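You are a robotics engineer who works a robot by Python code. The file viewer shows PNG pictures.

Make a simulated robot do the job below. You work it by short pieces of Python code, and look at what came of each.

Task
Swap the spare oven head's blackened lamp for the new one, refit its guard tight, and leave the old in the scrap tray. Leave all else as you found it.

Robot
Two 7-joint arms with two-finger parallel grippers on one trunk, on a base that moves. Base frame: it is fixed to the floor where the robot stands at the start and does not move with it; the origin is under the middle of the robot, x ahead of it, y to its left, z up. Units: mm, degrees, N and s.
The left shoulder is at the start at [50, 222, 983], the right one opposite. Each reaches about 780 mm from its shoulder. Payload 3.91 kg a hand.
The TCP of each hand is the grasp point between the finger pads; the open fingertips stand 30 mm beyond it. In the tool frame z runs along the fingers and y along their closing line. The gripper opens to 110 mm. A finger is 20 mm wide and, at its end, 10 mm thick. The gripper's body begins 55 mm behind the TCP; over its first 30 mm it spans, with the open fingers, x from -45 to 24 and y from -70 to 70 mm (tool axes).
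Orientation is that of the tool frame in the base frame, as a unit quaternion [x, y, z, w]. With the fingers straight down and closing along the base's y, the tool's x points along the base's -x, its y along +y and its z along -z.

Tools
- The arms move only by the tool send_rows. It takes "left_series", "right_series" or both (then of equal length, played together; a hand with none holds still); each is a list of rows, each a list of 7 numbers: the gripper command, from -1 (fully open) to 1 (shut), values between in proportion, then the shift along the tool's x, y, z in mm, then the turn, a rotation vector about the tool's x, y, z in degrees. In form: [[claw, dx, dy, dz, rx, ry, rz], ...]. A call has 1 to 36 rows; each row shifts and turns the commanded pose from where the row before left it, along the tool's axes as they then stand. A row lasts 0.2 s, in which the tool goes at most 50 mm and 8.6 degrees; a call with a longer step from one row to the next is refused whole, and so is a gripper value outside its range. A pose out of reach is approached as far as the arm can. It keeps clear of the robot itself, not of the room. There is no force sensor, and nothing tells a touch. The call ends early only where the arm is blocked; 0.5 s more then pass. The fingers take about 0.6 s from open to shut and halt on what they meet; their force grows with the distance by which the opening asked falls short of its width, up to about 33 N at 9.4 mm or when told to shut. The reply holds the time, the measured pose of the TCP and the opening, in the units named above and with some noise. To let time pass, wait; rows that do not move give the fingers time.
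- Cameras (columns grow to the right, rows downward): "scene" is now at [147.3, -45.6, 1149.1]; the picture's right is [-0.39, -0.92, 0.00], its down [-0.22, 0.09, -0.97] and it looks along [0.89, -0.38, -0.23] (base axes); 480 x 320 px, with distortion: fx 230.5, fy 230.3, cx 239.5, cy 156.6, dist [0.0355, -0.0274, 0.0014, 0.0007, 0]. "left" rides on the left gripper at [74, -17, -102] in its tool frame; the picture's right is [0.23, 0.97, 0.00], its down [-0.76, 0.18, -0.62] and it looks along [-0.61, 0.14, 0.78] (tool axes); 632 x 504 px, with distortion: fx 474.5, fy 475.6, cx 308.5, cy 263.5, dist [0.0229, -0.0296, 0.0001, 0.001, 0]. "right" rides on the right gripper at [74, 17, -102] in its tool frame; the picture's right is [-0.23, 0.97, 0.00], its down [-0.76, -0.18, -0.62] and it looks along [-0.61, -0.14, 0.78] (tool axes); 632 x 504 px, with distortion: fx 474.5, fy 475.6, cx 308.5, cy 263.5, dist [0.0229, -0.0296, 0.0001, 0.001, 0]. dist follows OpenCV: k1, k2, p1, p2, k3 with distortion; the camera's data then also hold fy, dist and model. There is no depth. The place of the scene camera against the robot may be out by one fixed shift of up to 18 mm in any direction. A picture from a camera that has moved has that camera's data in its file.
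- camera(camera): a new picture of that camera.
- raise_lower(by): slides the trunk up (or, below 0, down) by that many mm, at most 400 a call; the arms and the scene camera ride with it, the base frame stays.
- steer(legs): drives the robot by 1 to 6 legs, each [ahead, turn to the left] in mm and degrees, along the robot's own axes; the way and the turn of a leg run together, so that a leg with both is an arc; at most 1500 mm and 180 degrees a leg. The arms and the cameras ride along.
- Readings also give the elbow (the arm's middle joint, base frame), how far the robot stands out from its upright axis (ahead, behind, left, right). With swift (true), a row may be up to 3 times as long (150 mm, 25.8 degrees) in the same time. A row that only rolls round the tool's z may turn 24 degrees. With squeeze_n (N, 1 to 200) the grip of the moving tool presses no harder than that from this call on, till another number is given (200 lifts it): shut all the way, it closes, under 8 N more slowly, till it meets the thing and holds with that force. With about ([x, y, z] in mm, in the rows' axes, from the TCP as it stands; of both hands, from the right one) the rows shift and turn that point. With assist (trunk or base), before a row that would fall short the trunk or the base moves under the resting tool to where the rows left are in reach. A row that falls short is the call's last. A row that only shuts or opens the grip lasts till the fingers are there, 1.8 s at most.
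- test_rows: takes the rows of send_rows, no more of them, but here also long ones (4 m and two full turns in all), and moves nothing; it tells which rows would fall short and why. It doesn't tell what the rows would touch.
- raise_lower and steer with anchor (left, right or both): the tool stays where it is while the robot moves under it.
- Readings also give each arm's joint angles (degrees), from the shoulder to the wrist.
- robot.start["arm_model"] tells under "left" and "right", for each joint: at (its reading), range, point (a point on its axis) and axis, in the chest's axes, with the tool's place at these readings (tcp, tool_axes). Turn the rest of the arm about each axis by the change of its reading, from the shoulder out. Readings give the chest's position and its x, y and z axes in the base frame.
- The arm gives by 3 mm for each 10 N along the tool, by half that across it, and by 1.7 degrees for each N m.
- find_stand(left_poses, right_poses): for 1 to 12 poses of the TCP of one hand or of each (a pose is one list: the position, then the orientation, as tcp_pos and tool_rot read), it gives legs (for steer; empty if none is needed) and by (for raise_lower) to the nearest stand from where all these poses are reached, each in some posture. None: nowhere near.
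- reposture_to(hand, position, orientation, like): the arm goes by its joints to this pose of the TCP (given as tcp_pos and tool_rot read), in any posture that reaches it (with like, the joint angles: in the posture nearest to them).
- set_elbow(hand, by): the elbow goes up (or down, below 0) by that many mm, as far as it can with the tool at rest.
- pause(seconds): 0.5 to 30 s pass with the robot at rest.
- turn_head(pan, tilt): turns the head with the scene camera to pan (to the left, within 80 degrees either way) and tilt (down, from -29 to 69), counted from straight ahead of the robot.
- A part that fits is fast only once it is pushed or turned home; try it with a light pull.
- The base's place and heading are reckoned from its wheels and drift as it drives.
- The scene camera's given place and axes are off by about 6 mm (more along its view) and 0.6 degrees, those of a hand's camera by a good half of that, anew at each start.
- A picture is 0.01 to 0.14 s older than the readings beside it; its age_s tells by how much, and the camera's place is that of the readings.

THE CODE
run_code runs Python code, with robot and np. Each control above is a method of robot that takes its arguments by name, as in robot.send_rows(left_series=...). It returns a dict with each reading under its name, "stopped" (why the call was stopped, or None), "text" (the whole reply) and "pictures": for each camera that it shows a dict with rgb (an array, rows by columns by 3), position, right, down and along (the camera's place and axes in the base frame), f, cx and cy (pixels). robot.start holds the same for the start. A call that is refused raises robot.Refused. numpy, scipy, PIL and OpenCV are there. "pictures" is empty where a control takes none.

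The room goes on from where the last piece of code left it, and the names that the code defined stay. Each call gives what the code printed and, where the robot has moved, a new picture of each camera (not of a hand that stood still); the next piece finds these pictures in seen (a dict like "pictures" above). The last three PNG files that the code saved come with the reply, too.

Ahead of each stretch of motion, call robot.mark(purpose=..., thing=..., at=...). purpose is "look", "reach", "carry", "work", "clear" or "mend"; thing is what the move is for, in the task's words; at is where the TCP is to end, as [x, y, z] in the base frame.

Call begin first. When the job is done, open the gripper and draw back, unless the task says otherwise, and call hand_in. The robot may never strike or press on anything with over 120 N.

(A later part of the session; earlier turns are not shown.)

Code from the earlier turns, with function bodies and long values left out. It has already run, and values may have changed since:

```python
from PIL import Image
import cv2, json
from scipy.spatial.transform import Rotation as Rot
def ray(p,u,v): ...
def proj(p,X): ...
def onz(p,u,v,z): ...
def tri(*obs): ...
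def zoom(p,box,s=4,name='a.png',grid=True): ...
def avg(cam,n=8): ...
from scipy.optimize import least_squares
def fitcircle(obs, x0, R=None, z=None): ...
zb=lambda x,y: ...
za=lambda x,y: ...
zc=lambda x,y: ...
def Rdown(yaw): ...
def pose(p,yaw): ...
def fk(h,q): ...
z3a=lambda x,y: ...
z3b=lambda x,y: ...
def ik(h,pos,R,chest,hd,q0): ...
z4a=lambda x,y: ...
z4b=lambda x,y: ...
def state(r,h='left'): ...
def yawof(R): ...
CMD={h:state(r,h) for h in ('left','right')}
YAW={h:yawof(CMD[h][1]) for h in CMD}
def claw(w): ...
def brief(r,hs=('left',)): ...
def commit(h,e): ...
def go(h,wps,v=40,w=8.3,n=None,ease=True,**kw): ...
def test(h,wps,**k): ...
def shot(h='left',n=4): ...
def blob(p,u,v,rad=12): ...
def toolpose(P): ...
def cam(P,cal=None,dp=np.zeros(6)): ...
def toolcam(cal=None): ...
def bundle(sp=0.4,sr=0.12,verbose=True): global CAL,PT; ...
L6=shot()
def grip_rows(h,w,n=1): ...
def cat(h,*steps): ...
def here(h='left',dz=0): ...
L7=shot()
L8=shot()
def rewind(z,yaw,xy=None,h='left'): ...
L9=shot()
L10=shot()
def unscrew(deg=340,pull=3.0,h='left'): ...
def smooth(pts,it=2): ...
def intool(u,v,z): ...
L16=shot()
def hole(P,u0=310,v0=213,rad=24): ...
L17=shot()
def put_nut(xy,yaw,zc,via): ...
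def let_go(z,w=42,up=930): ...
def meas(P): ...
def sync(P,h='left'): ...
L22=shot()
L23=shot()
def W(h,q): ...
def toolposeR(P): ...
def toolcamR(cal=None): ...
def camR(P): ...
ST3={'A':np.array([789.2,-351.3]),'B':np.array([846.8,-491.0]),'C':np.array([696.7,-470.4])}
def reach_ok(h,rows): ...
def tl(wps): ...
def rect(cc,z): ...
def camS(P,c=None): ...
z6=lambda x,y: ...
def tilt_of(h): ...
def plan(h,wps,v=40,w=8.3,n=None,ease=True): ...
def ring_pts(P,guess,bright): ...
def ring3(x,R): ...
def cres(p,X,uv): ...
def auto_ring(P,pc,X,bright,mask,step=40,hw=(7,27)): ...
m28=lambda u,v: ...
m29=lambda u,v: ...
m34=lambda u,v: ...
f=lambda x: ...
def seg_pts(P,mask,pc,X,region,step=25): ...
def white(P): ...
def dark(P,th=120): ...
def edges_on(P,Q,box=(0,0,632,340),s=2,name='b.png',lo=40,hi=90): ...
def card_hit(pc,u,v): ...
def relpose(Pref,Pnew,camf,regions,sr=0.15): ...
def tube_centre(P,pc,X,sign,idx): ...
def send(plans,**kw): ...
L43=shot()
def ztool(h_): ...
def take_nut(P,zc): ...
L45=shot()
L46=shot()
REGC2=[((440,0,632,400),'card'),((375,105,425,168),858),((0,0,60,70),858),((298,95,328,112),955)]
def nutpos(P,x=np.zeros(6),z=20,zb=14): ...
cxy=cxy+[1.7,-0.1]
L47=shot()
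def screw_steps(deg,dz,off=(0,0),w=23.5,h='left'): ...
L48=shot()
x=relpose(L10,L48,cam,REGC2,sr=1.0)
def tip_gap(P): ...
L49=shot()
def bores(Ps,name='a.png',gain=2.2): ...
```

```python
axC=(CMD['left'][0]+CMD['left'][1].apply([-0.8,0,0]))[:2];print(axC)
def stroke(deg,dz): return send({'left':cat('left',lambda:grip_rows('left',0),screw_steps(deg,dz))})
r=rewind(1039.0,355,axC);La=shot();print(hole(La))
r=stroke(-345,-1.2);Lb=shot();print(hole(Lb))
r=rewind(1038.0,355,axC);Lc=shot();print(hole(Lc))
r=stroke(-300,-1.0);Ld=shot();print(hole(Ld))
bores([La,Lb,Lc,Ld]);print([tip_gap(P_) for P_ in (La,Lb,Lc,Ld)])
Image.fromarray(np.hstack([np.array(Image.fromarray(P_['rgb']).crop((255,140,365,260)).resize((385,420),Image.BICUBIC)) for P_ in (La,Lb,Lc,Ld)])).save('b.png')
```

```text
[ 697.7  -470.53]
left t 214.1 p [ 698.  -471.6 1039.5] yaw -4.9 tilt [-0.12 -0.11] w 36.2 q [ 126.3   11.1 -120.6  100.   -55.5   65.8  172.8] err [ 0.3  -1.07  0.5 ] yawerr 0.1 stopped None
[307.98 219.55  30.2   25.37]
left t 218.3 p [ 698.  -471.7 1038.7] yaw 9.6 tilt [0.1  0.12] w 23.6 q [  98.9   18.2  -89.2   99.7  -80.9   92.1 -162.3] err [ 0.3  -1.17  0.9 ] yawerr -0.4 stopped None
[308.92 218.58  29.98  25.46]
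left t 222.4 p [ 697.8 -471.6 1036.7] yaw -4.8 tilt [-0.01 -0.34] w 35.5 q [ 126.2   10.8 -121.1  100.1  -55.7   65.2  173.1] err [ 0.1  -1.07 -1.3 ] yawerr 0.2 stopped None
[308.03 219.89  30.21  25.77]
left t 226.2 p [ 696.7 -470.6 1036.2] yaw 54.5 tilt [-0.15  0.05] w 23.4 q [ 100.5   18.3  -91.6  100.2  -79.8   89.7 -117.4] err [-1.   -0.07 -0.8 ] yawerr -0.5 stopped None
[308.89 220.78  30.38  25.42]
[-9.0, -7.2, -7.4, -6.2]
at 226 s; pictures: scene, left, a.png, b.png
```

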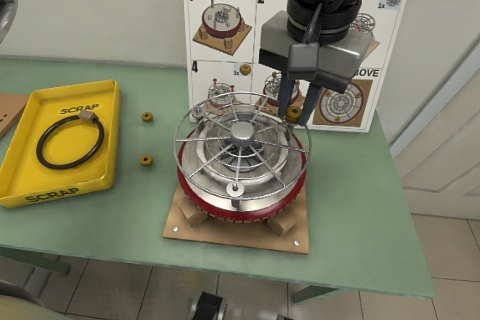

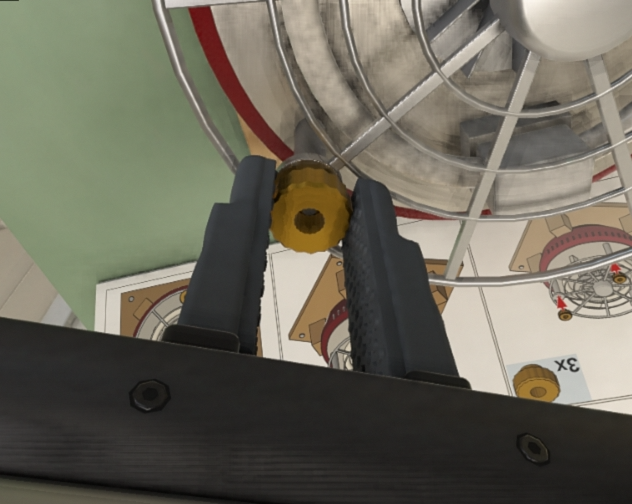

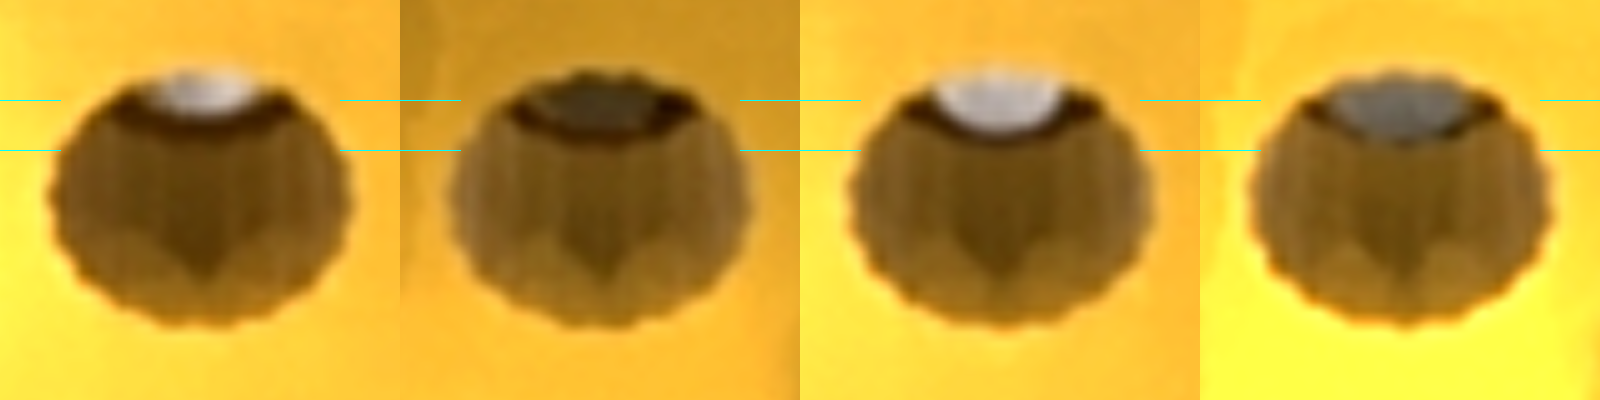

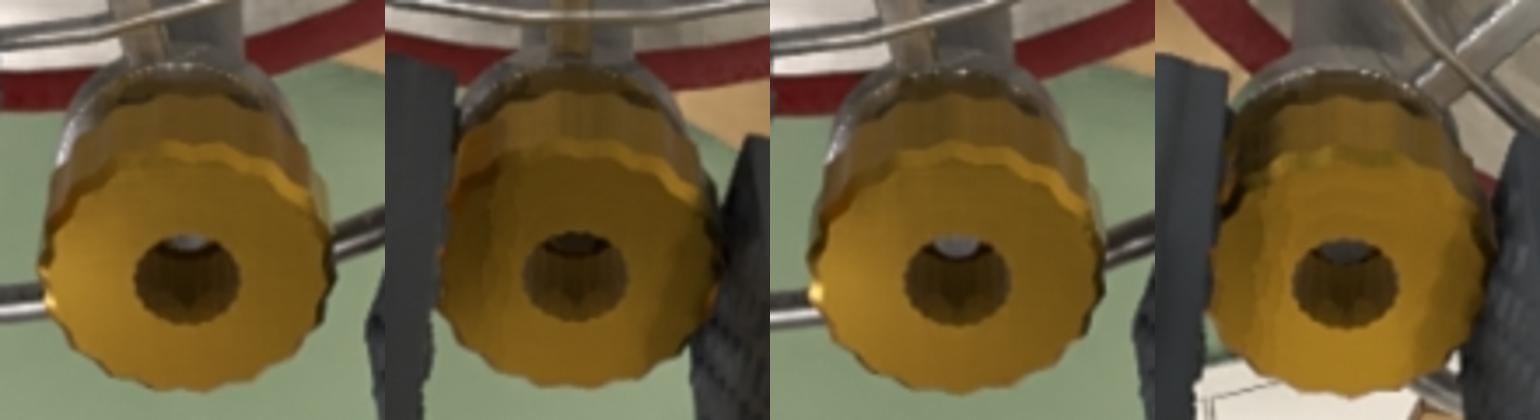

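```python
def knurl(P):
    """phase (deg) and count of the knurl's lobes, from the rim of the top face nearest the gripper"""
    h_=hole(P);c3=intool(h_[0],h_[1],19);A_=np.radians(np.arange(128,233,1.0));rr=np.arange(10.5,14,0.05)
    X=np.stack([c3[0]+np.outer(np.cos(A_),rr),c3[1]+np.outer(np.sin(A_),rr),np.full((len(A_),len(rr)),19.8)],-1)
    uv=proj(toolcam(),X.reshape(-1,3)).reshape(len(A_),len(rr),2).astype(np.float32)
    g=P['rgb'].astype(np.float32);f=(g[...,0]-g[...,2])/(g.sum(2)+20)*3
    s=cv2.remap(f,uv[...,0],uv[...,1],cv2.INTER_LINEAR);s=(s-s[:,-8:].mean(1,keepdims=True))/(s[:,:8].mean(1,keepdims=True)-s[:,-8:].mean(1,keepdims=True)+1e-6)
    e=np.clip(s,0,1).sum(1)*0.05;e-=np.polyval(np.polyfit(A_,e,3),A_)
    return {n:(round(float(np.degrees(np.angle((e*np.exp(1j*n*A_)).sum()))/n),1),round(float(abs((e*np.exp(1j*n*A_)).mean())),3)) for n in (16,18,20)}
print([knurl(P_) for P_ in (L6,L7,L8,L48,L49)])
r=send({'left':cat('left',screw_steps(-45,-0.1))});Le=shot();print(knurl(Ld),knurl(Le),tip_gap(Le))
r=rewind(1037.8,290,axC+[-0.5,0]);Lf=shot();print(hole(Lf),knurl(Lf))
r=stroke(-50,-0.3);Lg=shot();print(knurl(Lg),tip_gap(Lg))
```

```text
[{16: (8.1, 0.056), 18: (7.3, 0.096), 20: (6.2, 0.049)}, {16: (-10.4, 0.052), 18: (9.8, 0.1), 20: (8.6, 0.057)}, {16: (-10.2, 0.054), 18: (-9.3, 0.093), 20: (-8.4, 0.048)}, {16: (-3.2, 0.06), 18: (-2.9, 0.091), 20: (-3.1, 0.043)}, {16: (-3.4, 0.06), 18: (-3.0, 0.095), 20: (-2.9, 0.047)}]
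left t 227.1 p [ 697.1 -469.3 1036.2] yaw 9.9 tilt [-0.01  0.11] w 23.4 q [  98.6   18.3  -89.9  100.1  -81.3   91.3 -161.9] err [-0.6   1.23 -0.7 ] yawerr -0.1 stopped None
{16: (4.8, 0.041), 18: (4.1, 0.089), 20: (3.7, 0.061)} {16: (4.9, 0.057), 18: (4.4, 0.098), 20: (3.7, 0.055)} -5.2
left t 230.8 p [ 697.7 -469.2 1037.2] yaw -69.8 tilt [-0.16 -0.03] w 36.1 q [ 118.5   14.6 -112.   100.1  -64.2   72.7  112.6] err [ 0.5   1.33 -0.6 ] yawerr 0.2 stopped None
[310.68 216.51  30.    25.26] {16: (-2.0, 0.036), 18: (5.2, 0.123), 20: (5.1, 0.149)}
left t 232.4 p [ 697.3 -469.5 1037.2] yaw -120.2 tilt [-0.06  0.1 ] w 23.8 q [ 113.    16.4 -105.7   99.9  -69.3   77.9   64.4] err [ 0.1   1.03 -0.3 ] yawerr -0.2 stopped None
{16: (4.6, 0.053), 18: (4.5, 0.093), 20: (4.5, 0.056)} -4.8
at 232 s; pictures: scene, left
```

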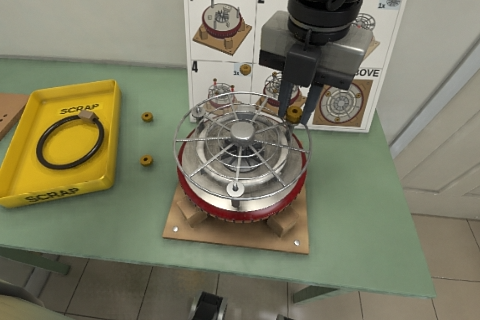

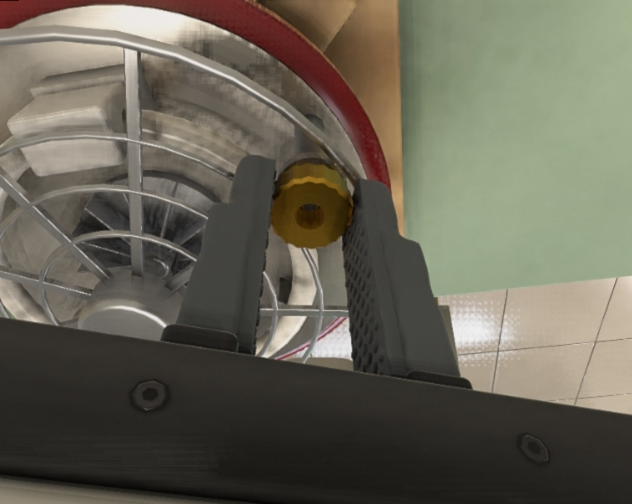

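```python
def tighten(P0,step=30,nmax=6):
    ph=knurl(P0)[18][0];out=[]
    for i in range(nmax):
        r=send({'left':cat('left',screw_steps(-step,-0.05,w=15))});P_=shot();k=knurl(P_)[18];slip=(k[0]-ph+10)%20-10;ph=k[0]
        y=yawof(toolpose(P_)[1]);print('   knurl',k,'change %.1f'%slip,'abs %.1f'%((y-k[0])%20),'camyaw err %.2f'%((y-YAW['left']+180)%360-180),'gap',tip_gap(P_),hole(P_));out.append(P_)
        if abs(slip)>1.5: break
    return out
T=tighten(Lg)
bores([L6]+T[-3:])
```

```text
left t 233.3 p [ 697.7 -469.2 1037.2] yaw -150.0 tilt [-0.06  0.22] w 23.5 q [ 110.8   16.9 -103.4  100.   -71.2   80.    35.3] err [ 0.5   1.33 -0.25] yawerr 0.0 stopped None
   knurl (-4.7, 0.097) change -9.2 abs 14.7 camyaw err -0.05 gap -4.2 [309.91 214.69  29.98  25.72]
at 233 s; pictures: scene, left, a.png
```

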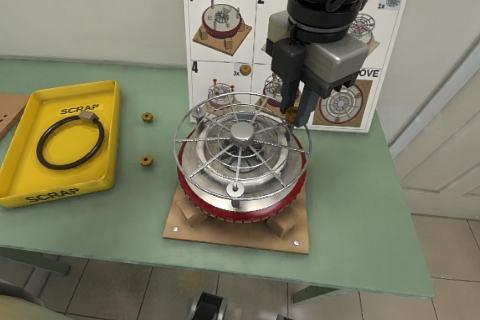

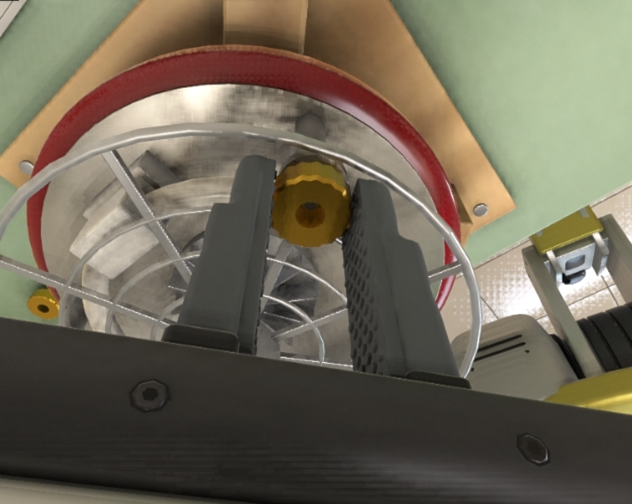

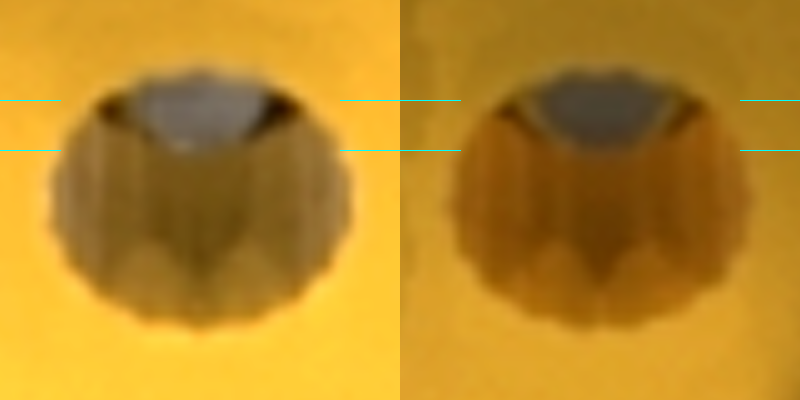

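```python
T2=tighten(T[-1],step=13,nmax=1)
```

```text
left t 233.9 p [ 695.7 -471.7 1037. ] yaw -162.8 tilt [-0.15  0.21] w 22.1 q [ 109.6   17.1 -102.    99.8  -72.2   81.    22.9] err [-1.5  -1.17 -0.4 ] yawerr 0.2 stopped None
   knurl (3.0, 0.094) change 7.7 abs 14.3 camyaw err 0.27 gap -4.0 [309.17 217.48  29.9   25.44]
at 234 s; pictures: scene, left
```

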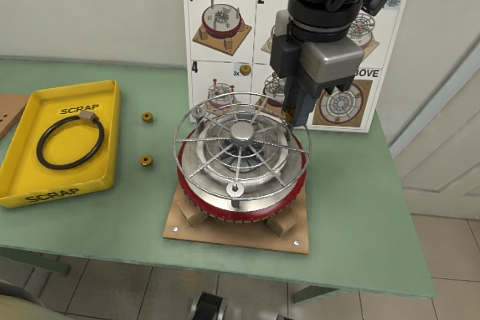

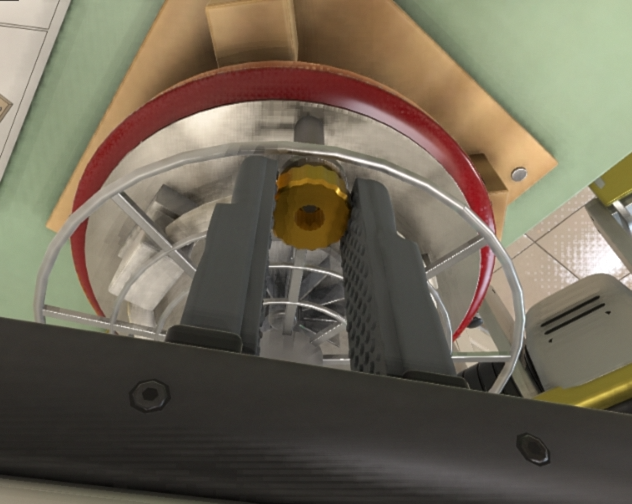

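```python
def leave_and_go(xy,yaw,mid):
    p=here();y0=YAW['left']
    return send({'left':cat('left',lambda:grip_rows('left',42),lambda:plan('left',[([p[0],p[1],1062],None,None)],v=13,ease=False),
        lambda:plan('left',[(np.r_[p[:2]+0.12*(np.array(xy)-p[:2]),1078],y0+0.12*(yaw-y0),None),(np.r_[mid,1072],y0+0.8*(yaw-y0),None),(np.r_[xy[0]-4,xy[1],1015],yaw,None),(np.r_[xy,930],yaw,None)],v=35,w=20))},swift=True)
robot.mark(purpose='reach',thing='guard nut, back left',at=[975,-494,884.5])
print(onz(cam(L43),*hole(L43,128,135,18)[:2],864.3),onz(cam(L43),*hole(L43,495,121,18)[:2],864.3),onz(cam(L43),*hole(L43,310,145,18)[:2],864.3))
r=leave_and_go([976,-494.5],355,[940,-490])
L50=shot();h_=hole(L50,310,146,18);d=intool(h_[0],h_[1],meas(L50)[2]-864.3);print(h_,d)
n2=(CMD['left'][0]+CMD['left'][1].apply(d))[:2]
r=go('left',[([n2[0],n2[1],884.7],355,42)],v=18)
L51=shot();print(hole(L51),toolpose(L51)[0])
```

```text
[ 974.99 -494.66  864.3 ] [ 998.6  -621.86  864.3 ] [ 980.52 -558.97  864.3 ]
left t 237.8 p [ 976.  -496.4  931.2] yaw -4.9 tilt [-0.   -0.11] w 42.5 q [ 112.2   70.8 -125.5  125.8  -92.7   74.1  154.5] err [ 0.  -1.9  1.2] yawerr 0.1 stopped None
[305.89 148.33  24.08  22.36] [-1.26 -1.04 66.11]
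left t 239.1 p [ 975.2 -494.8  884.3] yaw -4.9 tilt [-0.   -0.11] w 42.5 q [ 102.8   69.  -125.1  123.8  -99.5   68.3  156.6] err [ 0.36 -1.45 -0.4 ] yawerr 0.1 stopped None
[313.92 215.81  30.3   25.68] [ 974.68 -493.95  884.5 ]
at 239 s; pictures: scene, left
```

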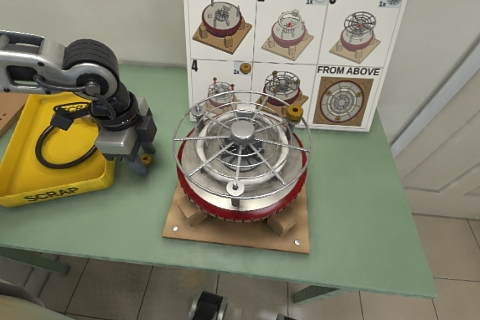

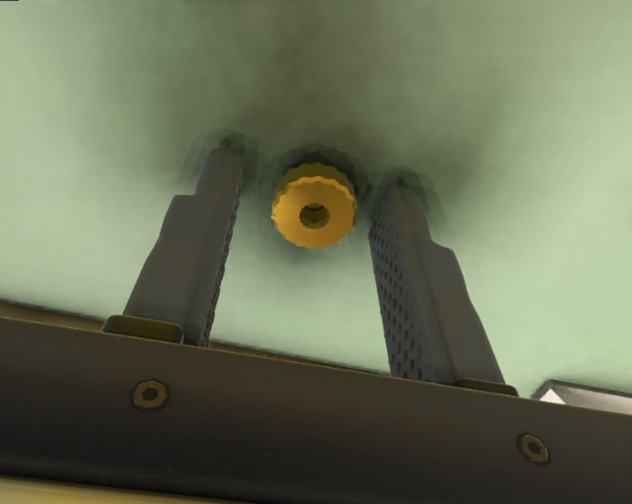

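```python
def take_nut(P):
    h_=hole(P);d=intool(h_[0],h_[1],20.0);print('nut in tool',d)
    p=CMD['left'][0]+CMD['left'][1].apply([d[0],d[1],0])
    return [lambda:plan('left',[(p,None,31)],n=1),lambda:grip_rows('left',0),lambda:plan('left',[([p[0],p[1],920],None,None)],v=18,ease=False)]
def hpf(P):
    g=cv2.cvtColor(P['rgb'],cv2.COLOR_RGB2GRAY).astype(np.float32);d=g-cv2.GaussianBlur(g,(0,0),6);return np.clip(128+60*d/np.sqrt(cv2.GaussianBlur(d*d,(0,0),8)+30),0,255).astype(np.uint8)
FM=np.zeros((504,632),np.uint8)   # fingers, nut and gripper body
cv2.fillPoly(FM,[np.array([(0,305),(150,315),(195,190),(230,140),(345,140),(400,170),(432,235),(485,370),(632,395),(632,504),(0,504)])],1)
def relpose2(Pref,Pnew,regions,sr=0.3):
    pc=cam(Pref);t0,R0_=toolpose(Pref);t1,R1_=toolpose(Pnew);g0,g1=hpf(Pref),hpf(Pnew)
    x=np.r_[t1-t0,np.degrees((R1_*R0_.inv()).as_rotvec())];xr=x.copy()
    def cq(x):
        Rr=Rot.from_rotvec(np.radians(x[3:]));q=dict(pc);q.update(position=t0+Rr.apply(pc['position']-t0)+x[:3],right=Rr.apply(pc['right']),down=Rr.apply(pc['down']),along=Rr.apply(pc['along']));return q
    for it in range(2):
        X=[];U=[];cnt=[]
        for box,z in regions:
            hit=(lambda u,v:card_hit(pc,u,v)) if z=='card' else (lambda u,v:onz(pc,u,v,z))
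            m=np.zeros_like(g0);m[box[1]:box[3],box[0]:box[2]]=255;m[FM>0]=0
            p0=cv2.goodFeaturesToTrack(g0,50,0.12,6,mask=m)
            if p0 is None: cnt.append(0);continue
            G=np.array([(u,v) for u in np.linspace(box[0],box[2],4) for v in np.linspace(box[1],box[3],4)])
            H=cv2.findHomography(G,proj(cq(x),[hit(*q) for q in G]))[0]
            gw=cv2.warpPerspective(g1,H,(632,504),flags=cv2.INTER_CUBIC|cv2.WARP_INVERSE_MAP,borderValue=128)
            p1,st,_=cv2.calcOpticalFlowPyrLK(g0,gw,p0,None,winSize=(13,13),maxLevel=1);pb=cv2.calcOpticalFlowPyrLK(gw,g0,p1,None,winSize=(13,13),maxLevel=1)[0]
            u1=cv2.perspectiveTransform(p1,H)[:,0];ui=np.clip(u1.round().astype(int),0,[631,503])
            k=(st[:,0]==1)&(np.linalg.norm(pb-p0,axis=2)[:,0]<0.3)&(FM[ui[:,1],ui[:,0]]==0)&(u1>6).all(1)&(u1[:,0]<625);cnt.append(int(k.sum()))
            X+=[hit(*q) for q in p0[k,0]];U+=list(u1[k])
        s=least_squares(lambda x:np.r_[((proj(cq(x),X)-np.array(U))/0.25).ravel(),(x[3:]-xr[3:])/sr,(x[:3]-xr[:3])/1.5],x,loss='cauchy');x=s.x
    print('n',cnt,'readings',xr,'-> seen',x,'res %.2f'%(np.median(abs(s.fun))*.25));return x
def nut_off(Pref,Pnew,regions,zr=19.8,zn=20):
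    x=relpose2(Pref,Pnew,regions);Rt=toolpose(Pref)[1]
    a=Rt.apply(intool(*hole(Pref)[:2],zr)+[0,0,14]);b=x[:3]+Rot.from_rotvec(np.radians(x[3:])).apply(Rt.apply(intool(*hole(Pnew)[:2],zn)+[0,0,14]))
    return b-a
print('check on the first nut',nut_off(L10,L45,REGC2),nut_off(L10,L46,REGC2),nut_off(L10,L47,REGC2),nut_off(L10,L48,REGC2))
bxy=ST3['B']+[0.3,0]
robot.mark(purpose='carry',thing='guard nut, back left',at=[bxy[0],bxy[1],1042])
steps=take_nut(L51)+[lambda:plan('left',[([972,-494,1010],None,None),([945,-493,1066],None,None),([875,-492,1080],None,None),([bxy[0],bxy[1],1068],356,None)],v=34),lambda:plan('left',[([bxy[0],bxy[1],1052],None,None)],v=6,ease=False)]
r=send({'left':cat('left',*steps)})
L52=shot();print(hole(L52));zoom(L52,(230,90,390,270),5,'a.png')
REGB=[((450,10,632,400),'card'),((395,20,480,75),858),((365,55,420,140),880)]
print(nut_off(L17,L52,REGB))
```

```text
n [43, 2, 1, 1] readings [ 0.11 -0.41 15.21 -0.35 -0.11  1.13] -> seen [-1.04  0.3  15.63 -0.27 -0.16  1.43] res 0.08
n [46, 4, 1, 0] readings [-0.83  0.82  5.93 -0.55  0.1   0.23] -> seen [-0.27  0.66  6.22 -0.84  0.47  0.32] res 0.08
n [48, 3, 1, 2] readings [ 1.61  0.4   2.75 -0.22 -0.22  0.15] -> seen [ 1.52 -0.04  3.53 -0.16 -0.07  0.34] res 0.05
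n [47, 3, 1, 0] readings [ 1.68  0.05  0.07 -0.28 -0.14  0.2 ] -> seen [ 0.86  0.03  0.12 -0.18 -0.01  0.38] res 0.06
check on the first nut [-1.94  0.09 15.44] [-1.54  0.15  6.04] [ 0.56 -0.15  3.34] [-0.15 -0.11 -0.07]
nut in tool [-0.16  1.38 20.  ]
left t 242.8 p [ 847.7 -492.4 1051.4] yaw -4.0 tilt [-0.23  0.01] w 22.2 q [ 116.5   46.2 -106.7  118.   -72.7   84.   170.5] err [ 0.6 -1.4 -0.6] yawerr -0.0 stopped None
[309.98 213.85  30.13  25.56]
n [50, 6, 8] readings [-0.96 -0.8  11.65  0.04  0.28 -2.84] -> seen [ 0.12 -1.56 11.8   0.45  0.14 -2.57] res 0.05
[ 0.94 -1.41 11.6 ]
at 243 s; pictures: scene, left, a.png
```

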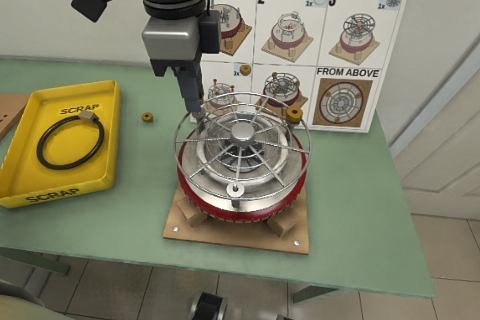

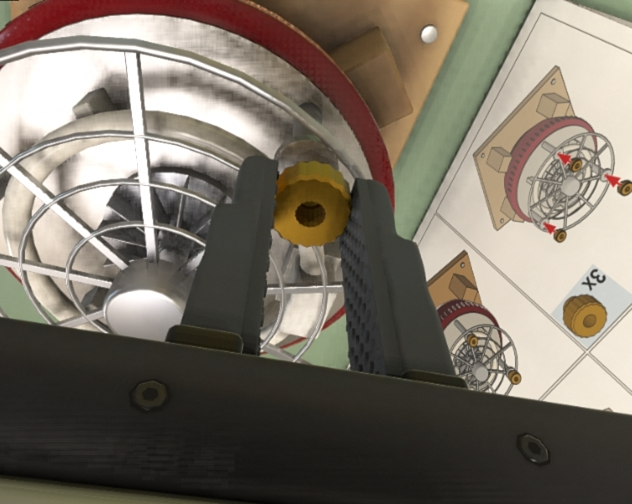

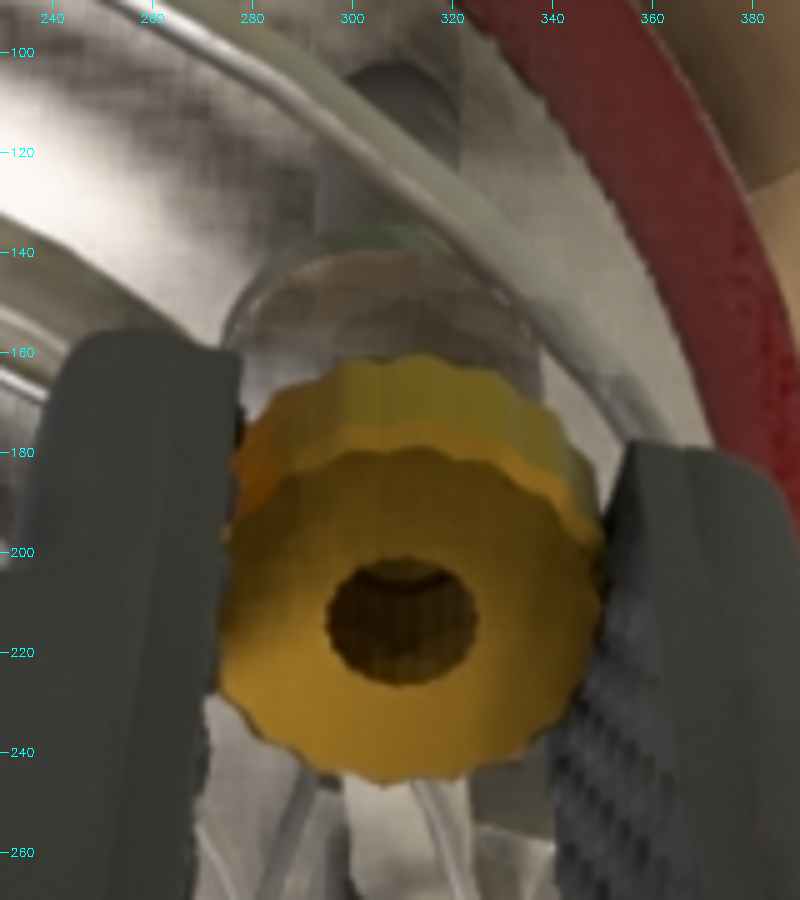

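```python
bxy2=bxy+[-1.3,1.4]
robot.mark(purpose='work',thing='guard nut, back left',at=[bxy2[0],bxy2[1],1037.5])
r=send({'left':cat('left',lambda:plan('left',[([bxy2[0],bxy2[1],1049.5],None,None)],n=1),lambda:plan('left',[([bxy2[0],bxy2[1],1043],None,None)],n=3,ease=False))})
L53=shot();o=nut_off(L17,L53,REGB,zn=19.3);print(o,toolpose(L53)[0],hole(L53))
```

```text
left t 243.9 p [ 845.8 -491.6 1043.8] yaw -4.0 tilt [-0.23  0.01] w 22.2 q [ 115.5   46.  -107.2  118.5  -73.8   83.   171.2] err [ 0.  -2.   0.8] yawerr -0.0 stopped None
n [49, 5, 8] readings [-3.62  0.93  2.99  0.06  0.31 -2.84] -> seen [-1.4  -0.19  2.79  0.24  0.25 -2.57] res 0.04
[-0.22 -0.08  3.29] [ 843.93 -489.62 1042.01] [309.94 213.87  30.23  25.56]
at 244 s; pictures: scene, left
```

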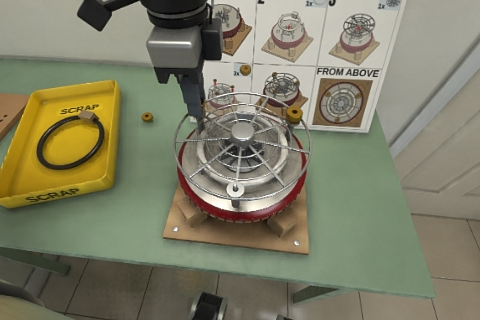

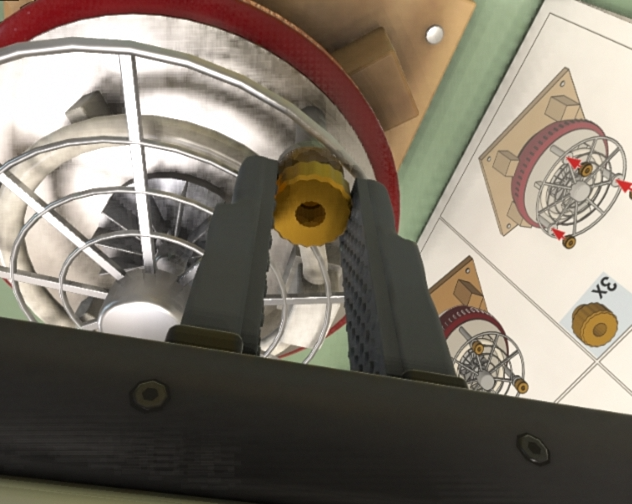

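```python
r=go('left',[([bxy2[0]+0.2,bxy2[1],1038.0],None,None)],n=2)
L54=shot();print(nut_off(L17,L54,REGB,zn=19.3),tip_gap(L54))
r=send({'left':cat('left',screw_steps(-341,-1.0,(0.6,0)))})
L55=shot();print(hole(L55),tip_gap(L55),knurl(L54)[18],knurl(L55)[18]);bores([L16,L17,L54,L55])
```

```text
left t 244.6 p [ 847.1 -492.1 1039.5] yaw -3.9 tilt [-0.12 -0.11] w 22.2 q [ 115.2   46.  -107.4  118.6  -74.3   82.8  171.4] err [ 1.1 -2.5  1.5] yawerr 0.1 stopped None
n [48, 7, 6] readings [-2.43  0.52  2.45 -0.    0.27 -2.76] -> seen [-1.2  -0.3   0.09  0.12  0.16 -2.53] res 0.04
[ 0.06 -0.27  0.59] -10.2
left t 248.2 p [ 846.1 -491.2 1040.2] yaw 15.3 tilt [-0.11 -0.02] w 22.2 q [  97.8   47.5  -87.1  118.6  -81.3   94.9 -166.8] err [ 0.08 -1.4   3.2 ] yawerr 0.3 stopped None
[309.98 213.79  30.3   25.5 ] -12.2 (-8.1, 0.085) (-7.9, 0.09)
at 248 s; pictures: scene, left, a.png
```

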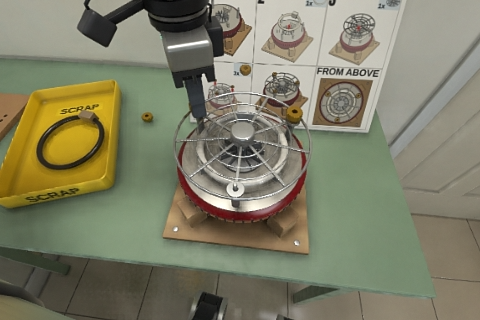

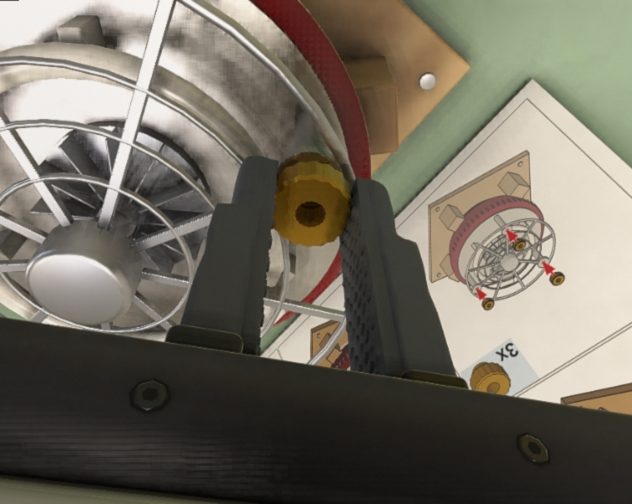

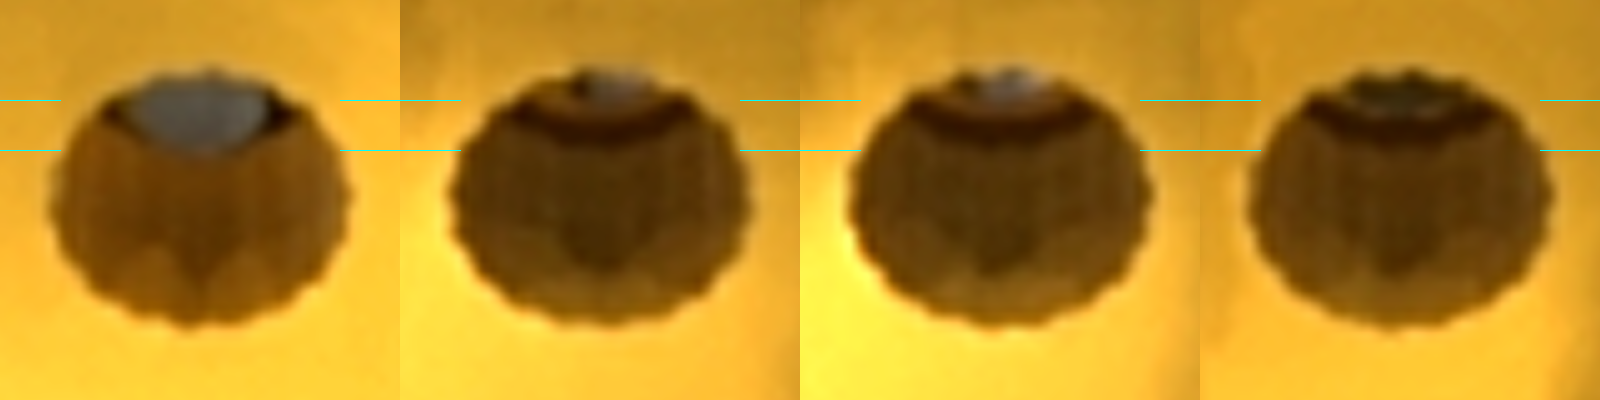

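```python
axB=(CMD['left'][0]+CMD['left'][1].apply([0.6,0,0]))[:2];print(axB)
r=rewind(1039.2,356,axB);La=shot();print(hole(La),tip_gap(La))
r=stroke(-341,-1.1);Lb=shot();print(hole(Lb),tip_gap(Lb))
r=rewind(1038.2,356,axB);Lc=shot();print(hole(Lc),tip_gap(Lc))
r=stroke(-341,-1.1);Ld=shot();print(hole(Ld),tip_gap(Ld),knurl(Ld)[18])
bores([La,Lb,Lc,Ld])
```

```text
[ 846.6  -489.64]
left t 252.4 p [ 846.  -490.  1039.1] yaw -3.9 tilt [-0.23  0.12] w 35.9 q [ 115.6   45.9 -108.1  118.7  -73.9   82.4  171.2] err [-0.6  -0.36 -0.1 ] yawerr 0.1 stopped None
[313.9  216.27  30.33  25.53] -8.2
left t 256.5 p [ 845.6 -490.9 1038.2] yaw 14.8 tilt [-0.1  -0.13] w 23.9 q [  99.2   47.6  -88.5  118.7  -80.7   94.1 -167.4] err [-1.   -1.26  0.1 ] yawerr -0.2 stopped None
[309.9  216.05  30.55  25.63] -12.4
left t 260.6 p [ 846.1 -490.4 1038.3] yaw -3.9 tilt [-0.   -0.11] w 35.6 q [ 115.3   45.9 -107.7  118.8  -74.3   82.7  171.6] err [-0.5  -0.76  0.1 ] yawerr 0.1 stopped None
[311.42 217.53  30.36  25.46] -7.0
left t 264.6 p [ 846.5 -490.5 1037.2] yaw 14.9 tilt [0. 0.] w 22.2 q [  97.8   47.6  -87.6  118.7  -81.4   94.6 -167.2] err [-0.1  -0.86  0.1 ] yawerr -0.1 stopped None
[309.55 217.74  30.37  25.5 ] -5.2 (9.4, 0.095)
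at 265 s; pictures: scene, left, a.png
```

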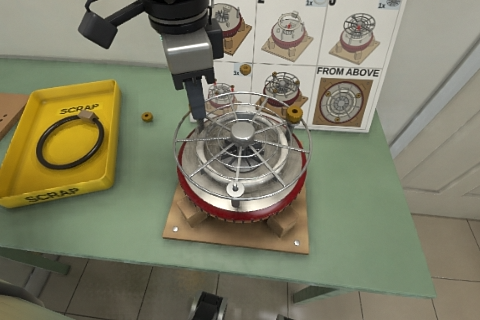

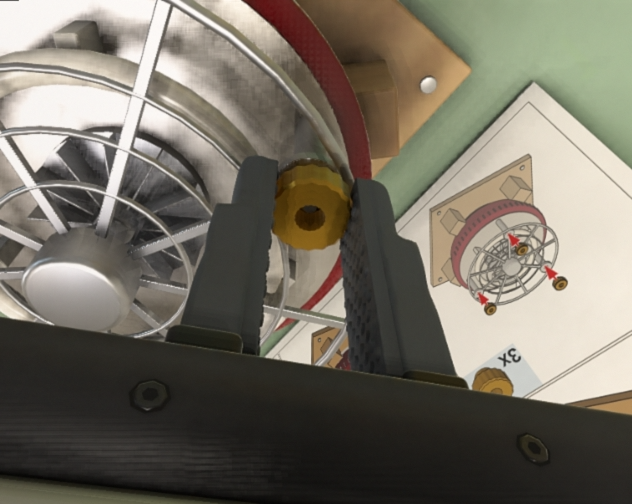

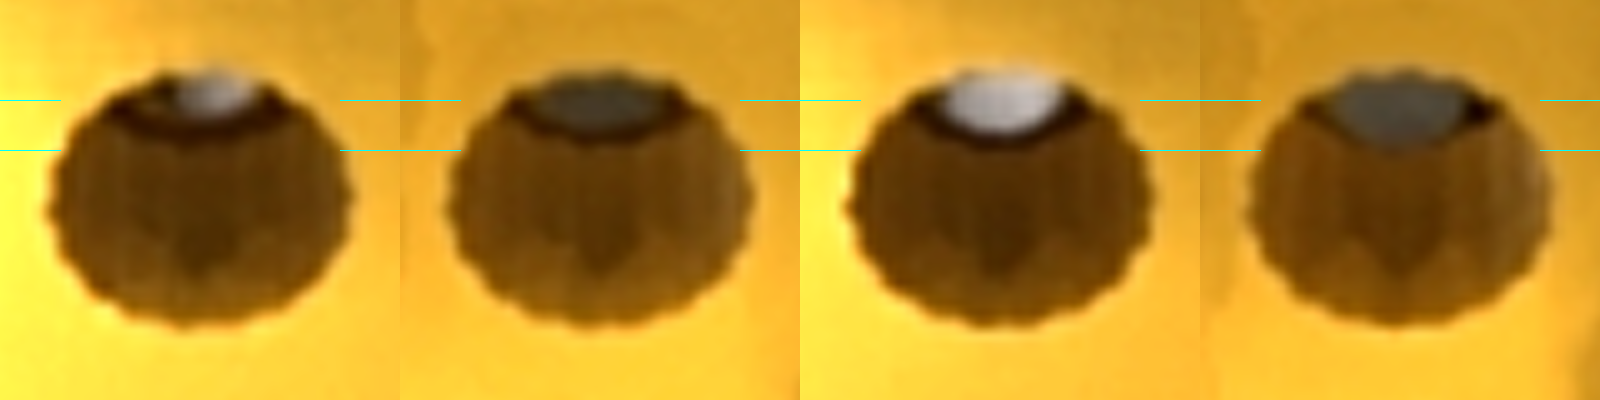

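```python
def absph(P): return (yawof(toolpose(P)[1])-knurl(P)[18][0])%20
r=rewind(1037.6,200,axB);Le=shot();print(hole(Le),'abs',absph(Ld),absph(Le))
r=send({'left':cat('left',lambda:grip_rows('left',0),screw_steps(-95,-0.2,w=18))});Lf=shot();print(knurl(Le)[18],knurl(Lf)[18],absph(Lf),tip_gap(Lf))
T=tighten(Lf,step=13,nmax=4)
bores([L16,Lf,T[-1]])
```

```text
left t 267.6 p [ 846.1 -490.  1037. ] yaw -159.7 tilt [ 0.15 -0.21] w 36.3 q [105.7  47.4 -96.8 118.9 -78.5  89.1  17.2] err [-0.5  -0.36 -0.6 ] yawerr 0.3 stopped None
[308.26 216.7   30.45  25.94] abs 5.600027863312167 4.650029412363722
left t 269.8 p [ 846.9 -491.5 1035.4] yaw 105.7 tilt [-0.25  0.05] w 22.6 q [101.1  47.8 -91.7 118.7 -80.3  91.9 -77. ] err [ 0.3  -1.86 -2.  ] yawerr 0.7 stopped None
(-4.4, 0.105) (7.9, 0.104) 17.882718848102172 -5.2
left t 270.4 p [ 846.7 -491.1 1035.4] yaw 92.8 tilt [-0.16 -0.  ] w 22.7 q [101.5  47.7 -92.2 118.8 -80.2  91.5 -89.7] err [ 0.1  -1.46 -1.95] yawerr 0.8 stopped None
   knurl (5.6, 0.094) change -2.3 abs 7.4 camyaw err 0.95 gap -4.6 [309.93 217.69  30.54  25.63]
at 270 s; pictures: scene, left, a.png
```

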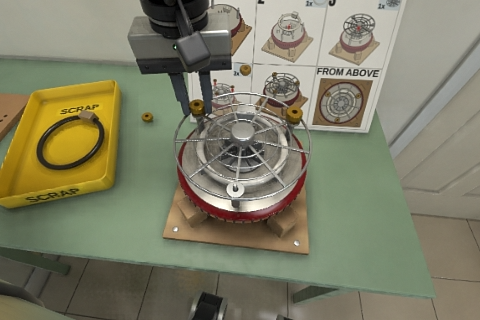

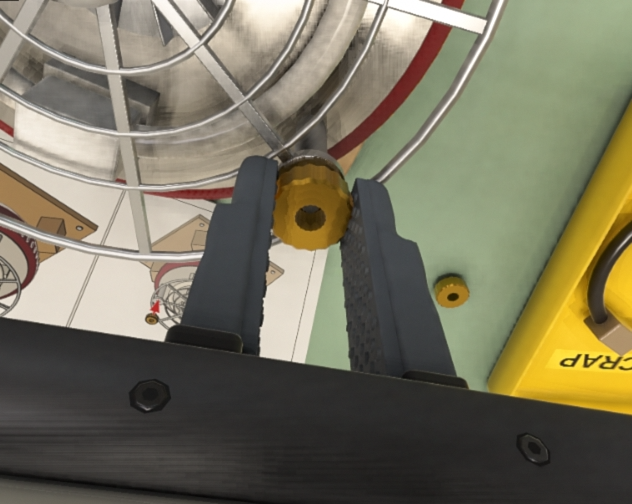

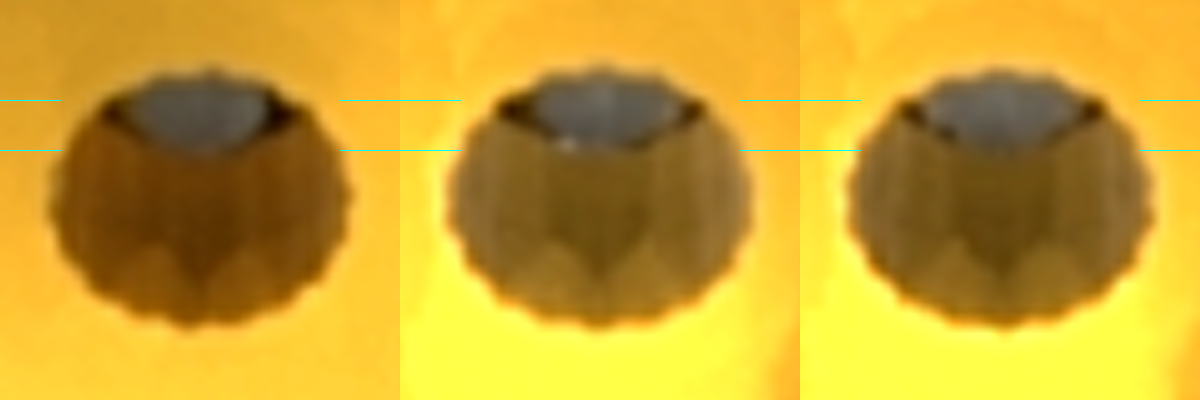

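```python
def snug(P0,step=15,nmax=5,need=2):
    a0=absph(P0);still=0;P_=P0
    for i in range(nmax):
        r=send({'left':cat('left',screw_steps(-step,0,w=15))});P_=shot();a=absph(P_);mv=(a0-a+3)%20-3;a0=a
        y=yawof(toolpose(P_)[1]);print('   nut turned %.1f'%mv,'lag %.2f'%((y-YAW['left']+180)%360-180),'gap',tip_gap(P_))
        still=still+1 if mv<2.5 else 0
        if still>=need: break
    return P_
LB=snug(T[-1]);bores([L16,LB])
```

```text
left t 271.0 p [ 846.9 -489.9 1035.1] yaw 77.5 tilt [-0.16  0.02] w 23.5 q [ 100.4   47.8  -91.   119.   -80.5   92.3 -104.9] err [ 0.3  -0.26 -2.25] yawerr 0.5 stopped None
   nut turned 6.5 lag 0.50 gap -12.4
left t 271.6 p [ 847.1 -490.1 1035.1] yaw 62.4 tilt [0. 0.] w 23.7 q [  99.4   47.8  -89.9  119.   -80.9   93.1 -119.8] err [ 0.5  -0.46 -2.25] yawerr 0.4 stopped None
   nut turned 0.1 lag 0.43 gap -5.4
left t 272.1 p [ 847.3 -489.4 1036.6] yaw 46.9 tilt [-0.05  0.11] w 22.3 q [  98.4   47.7  -88.7  118.9  -81.3   93.9 -135.3] err [ 0.7   0.24 -0.75] yawerr -0.1 stopped None
   nut turned -1.7 lag -0.05 gap -4.8
at 272 s; pictures: scene, left, a.png
```

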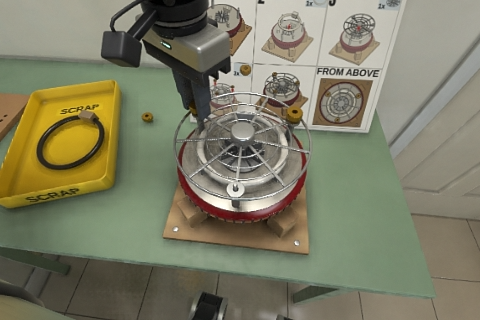

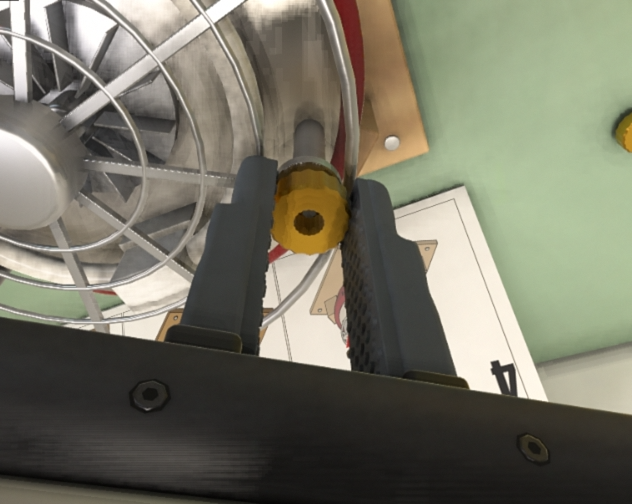

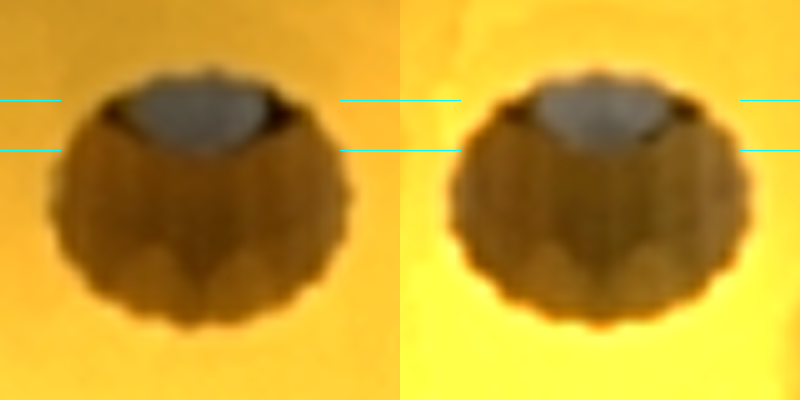

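```python
robot.mark(purpose='reach',thing='guard nut, front',at=[999,-622,884.5])
p=here();y0=YAW['left'];xy=[999.3,-621.8]
r=send({'left':cat('left',lambda:grip_rows('left',42),lambda:plan('left',[([p[0],p[1],1062],None,None)],v=13,ease=False),
   lambda:plan('left',[([868,-503,1080],y0+45,None),([960,-575,1075],230,None),([995,-617,1020],315,None),([xy[0],xy[1],930],325,None)],v=35,w=21))},swift=True)
L56=shot();h_=hole(L56,310,146,18);d=intool(h_[0],h_[1],meas(L56)[2]-864.3);print(h_,d)
n3=(CMD['left'][0]+CMD['left'][1].apply(d)*0.7)[:2]
r=go('left',[([n3[0],n3[1],885.0],325,42)],v=18)
L57=shot();print(hole(L57),toolpose(L57)[0])
Image.fromarray(L23['rgb']).resize((1264,1008),Image.BICUBIC).save('a.png')
```

```text
left t 277.0 p [ 998.9 -621.3  929.2] yaw -34.8 tilt [0.03 0.11] w 42.3 q [  96.6   62.1 -108.9   94.3  -87.8   76.7  102.9] err [-0.4  0.5 -0.8] yawerr 0.2 stopped None
[314.96 148.38  24.09  22.58] [ 0.11  2.05 64.74]
left t 278.1 p [ 999.1 -622.9  885.1] yaw -34.9 tilt [0.03 0.11] w 42.3 q [  90.9   60.1 -109.9   91.6  -90.    70.8  102.8] err [0.56 0.12 0.1 ] yawerr 0.1 stopped None
[309.13 213.26  30.19  25.54] [ 997.6  -621.47  884.02]
at 278 s; pictures: scene, left, a.png
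```

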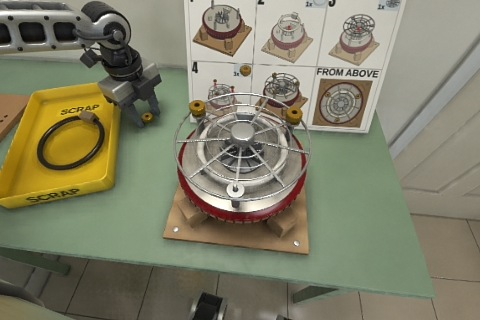

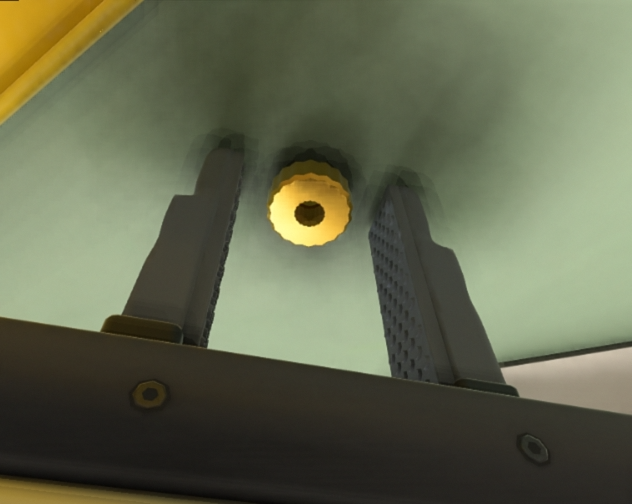

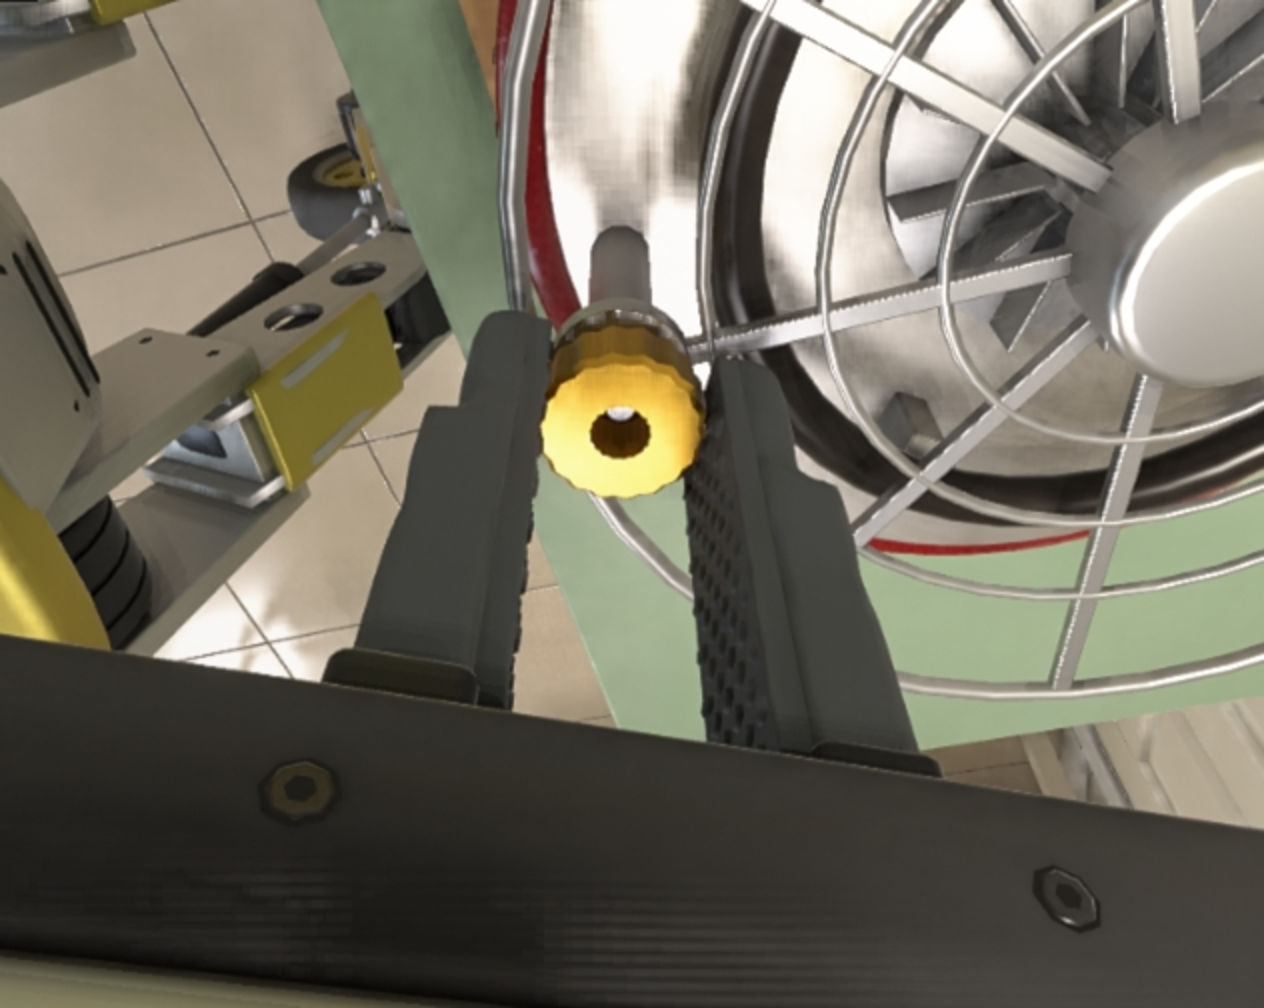

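```python
axy=ST3['A']+[0,0]
robot.mark(purpose='carry',thing='guard nut, front',at=[axy[0],axy[1],1042])
steps=take_nut(L57)+[lambda:plan('left',[([995,-616,1010],None,None),([955,-565,1070],None,None),([815,-388,1082],None,None),([axy[0],axy[1],1070],324,None)],v=36),lambda:plan('left',[([axy[0],axy[1],1055],None,None)],v=6,ease=False)]
r=send({'left':cat('left',*steps)})
L58=shot();print(hole(L58));zoom(L58,(230,80,390,270),6,'a.png')
REGA=[((395,10,550,40),1000),((400,140,560,175),1000),((440,215,632,355),1000),((438,90,470,125),968),((492,150,520,180),968),((115,100,140,122),0),((122,310,150,332),0),((298,108,322,122),955),((440,192,470,222),965)]
print(nut_off(L23,L58,REGA,zr=19.6,zn=19.5))
print(nut_off(L23,L58,REGA[3:],zr=19.6,zn=19.5))
```

```text
nut in tool [ 0.38 -0.18 20.  ]
left t 283.1 p [ 788.3 -350.7 1053.1] yaw -35.7 tilt [ 0.07 -0.14] w 22.9 q [116.6  29.1 -96.6 133.8 -68.5  79.3 171.7] err [-0.9  0.6 -1.9] yawerr 0.3 stopped None
[310.39 213.92  30.17  25.65]
n [7, 18, 14, 3, 2, 1, 3, 2, 4] readings [-0.57 -0.55 14.92 -0.09 -0.43  0.07] -> seen [-0.3  -0.63 15.78 -0.07 -0.32  0.23] res 0.37
[ 0.63 -1.18 15.87]
n [3, 2, 1, 3, 2, 3] readings [-0.57 -0.55 14.92 -0.09 -0.43  0.07] -> seen [-0.68 -0.09 15.01 -0.08 -0.35  0.23] res 0.11
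[ 0.26 -0.66 15.11]
at 283 s; pictures: scene, left, a.png
```

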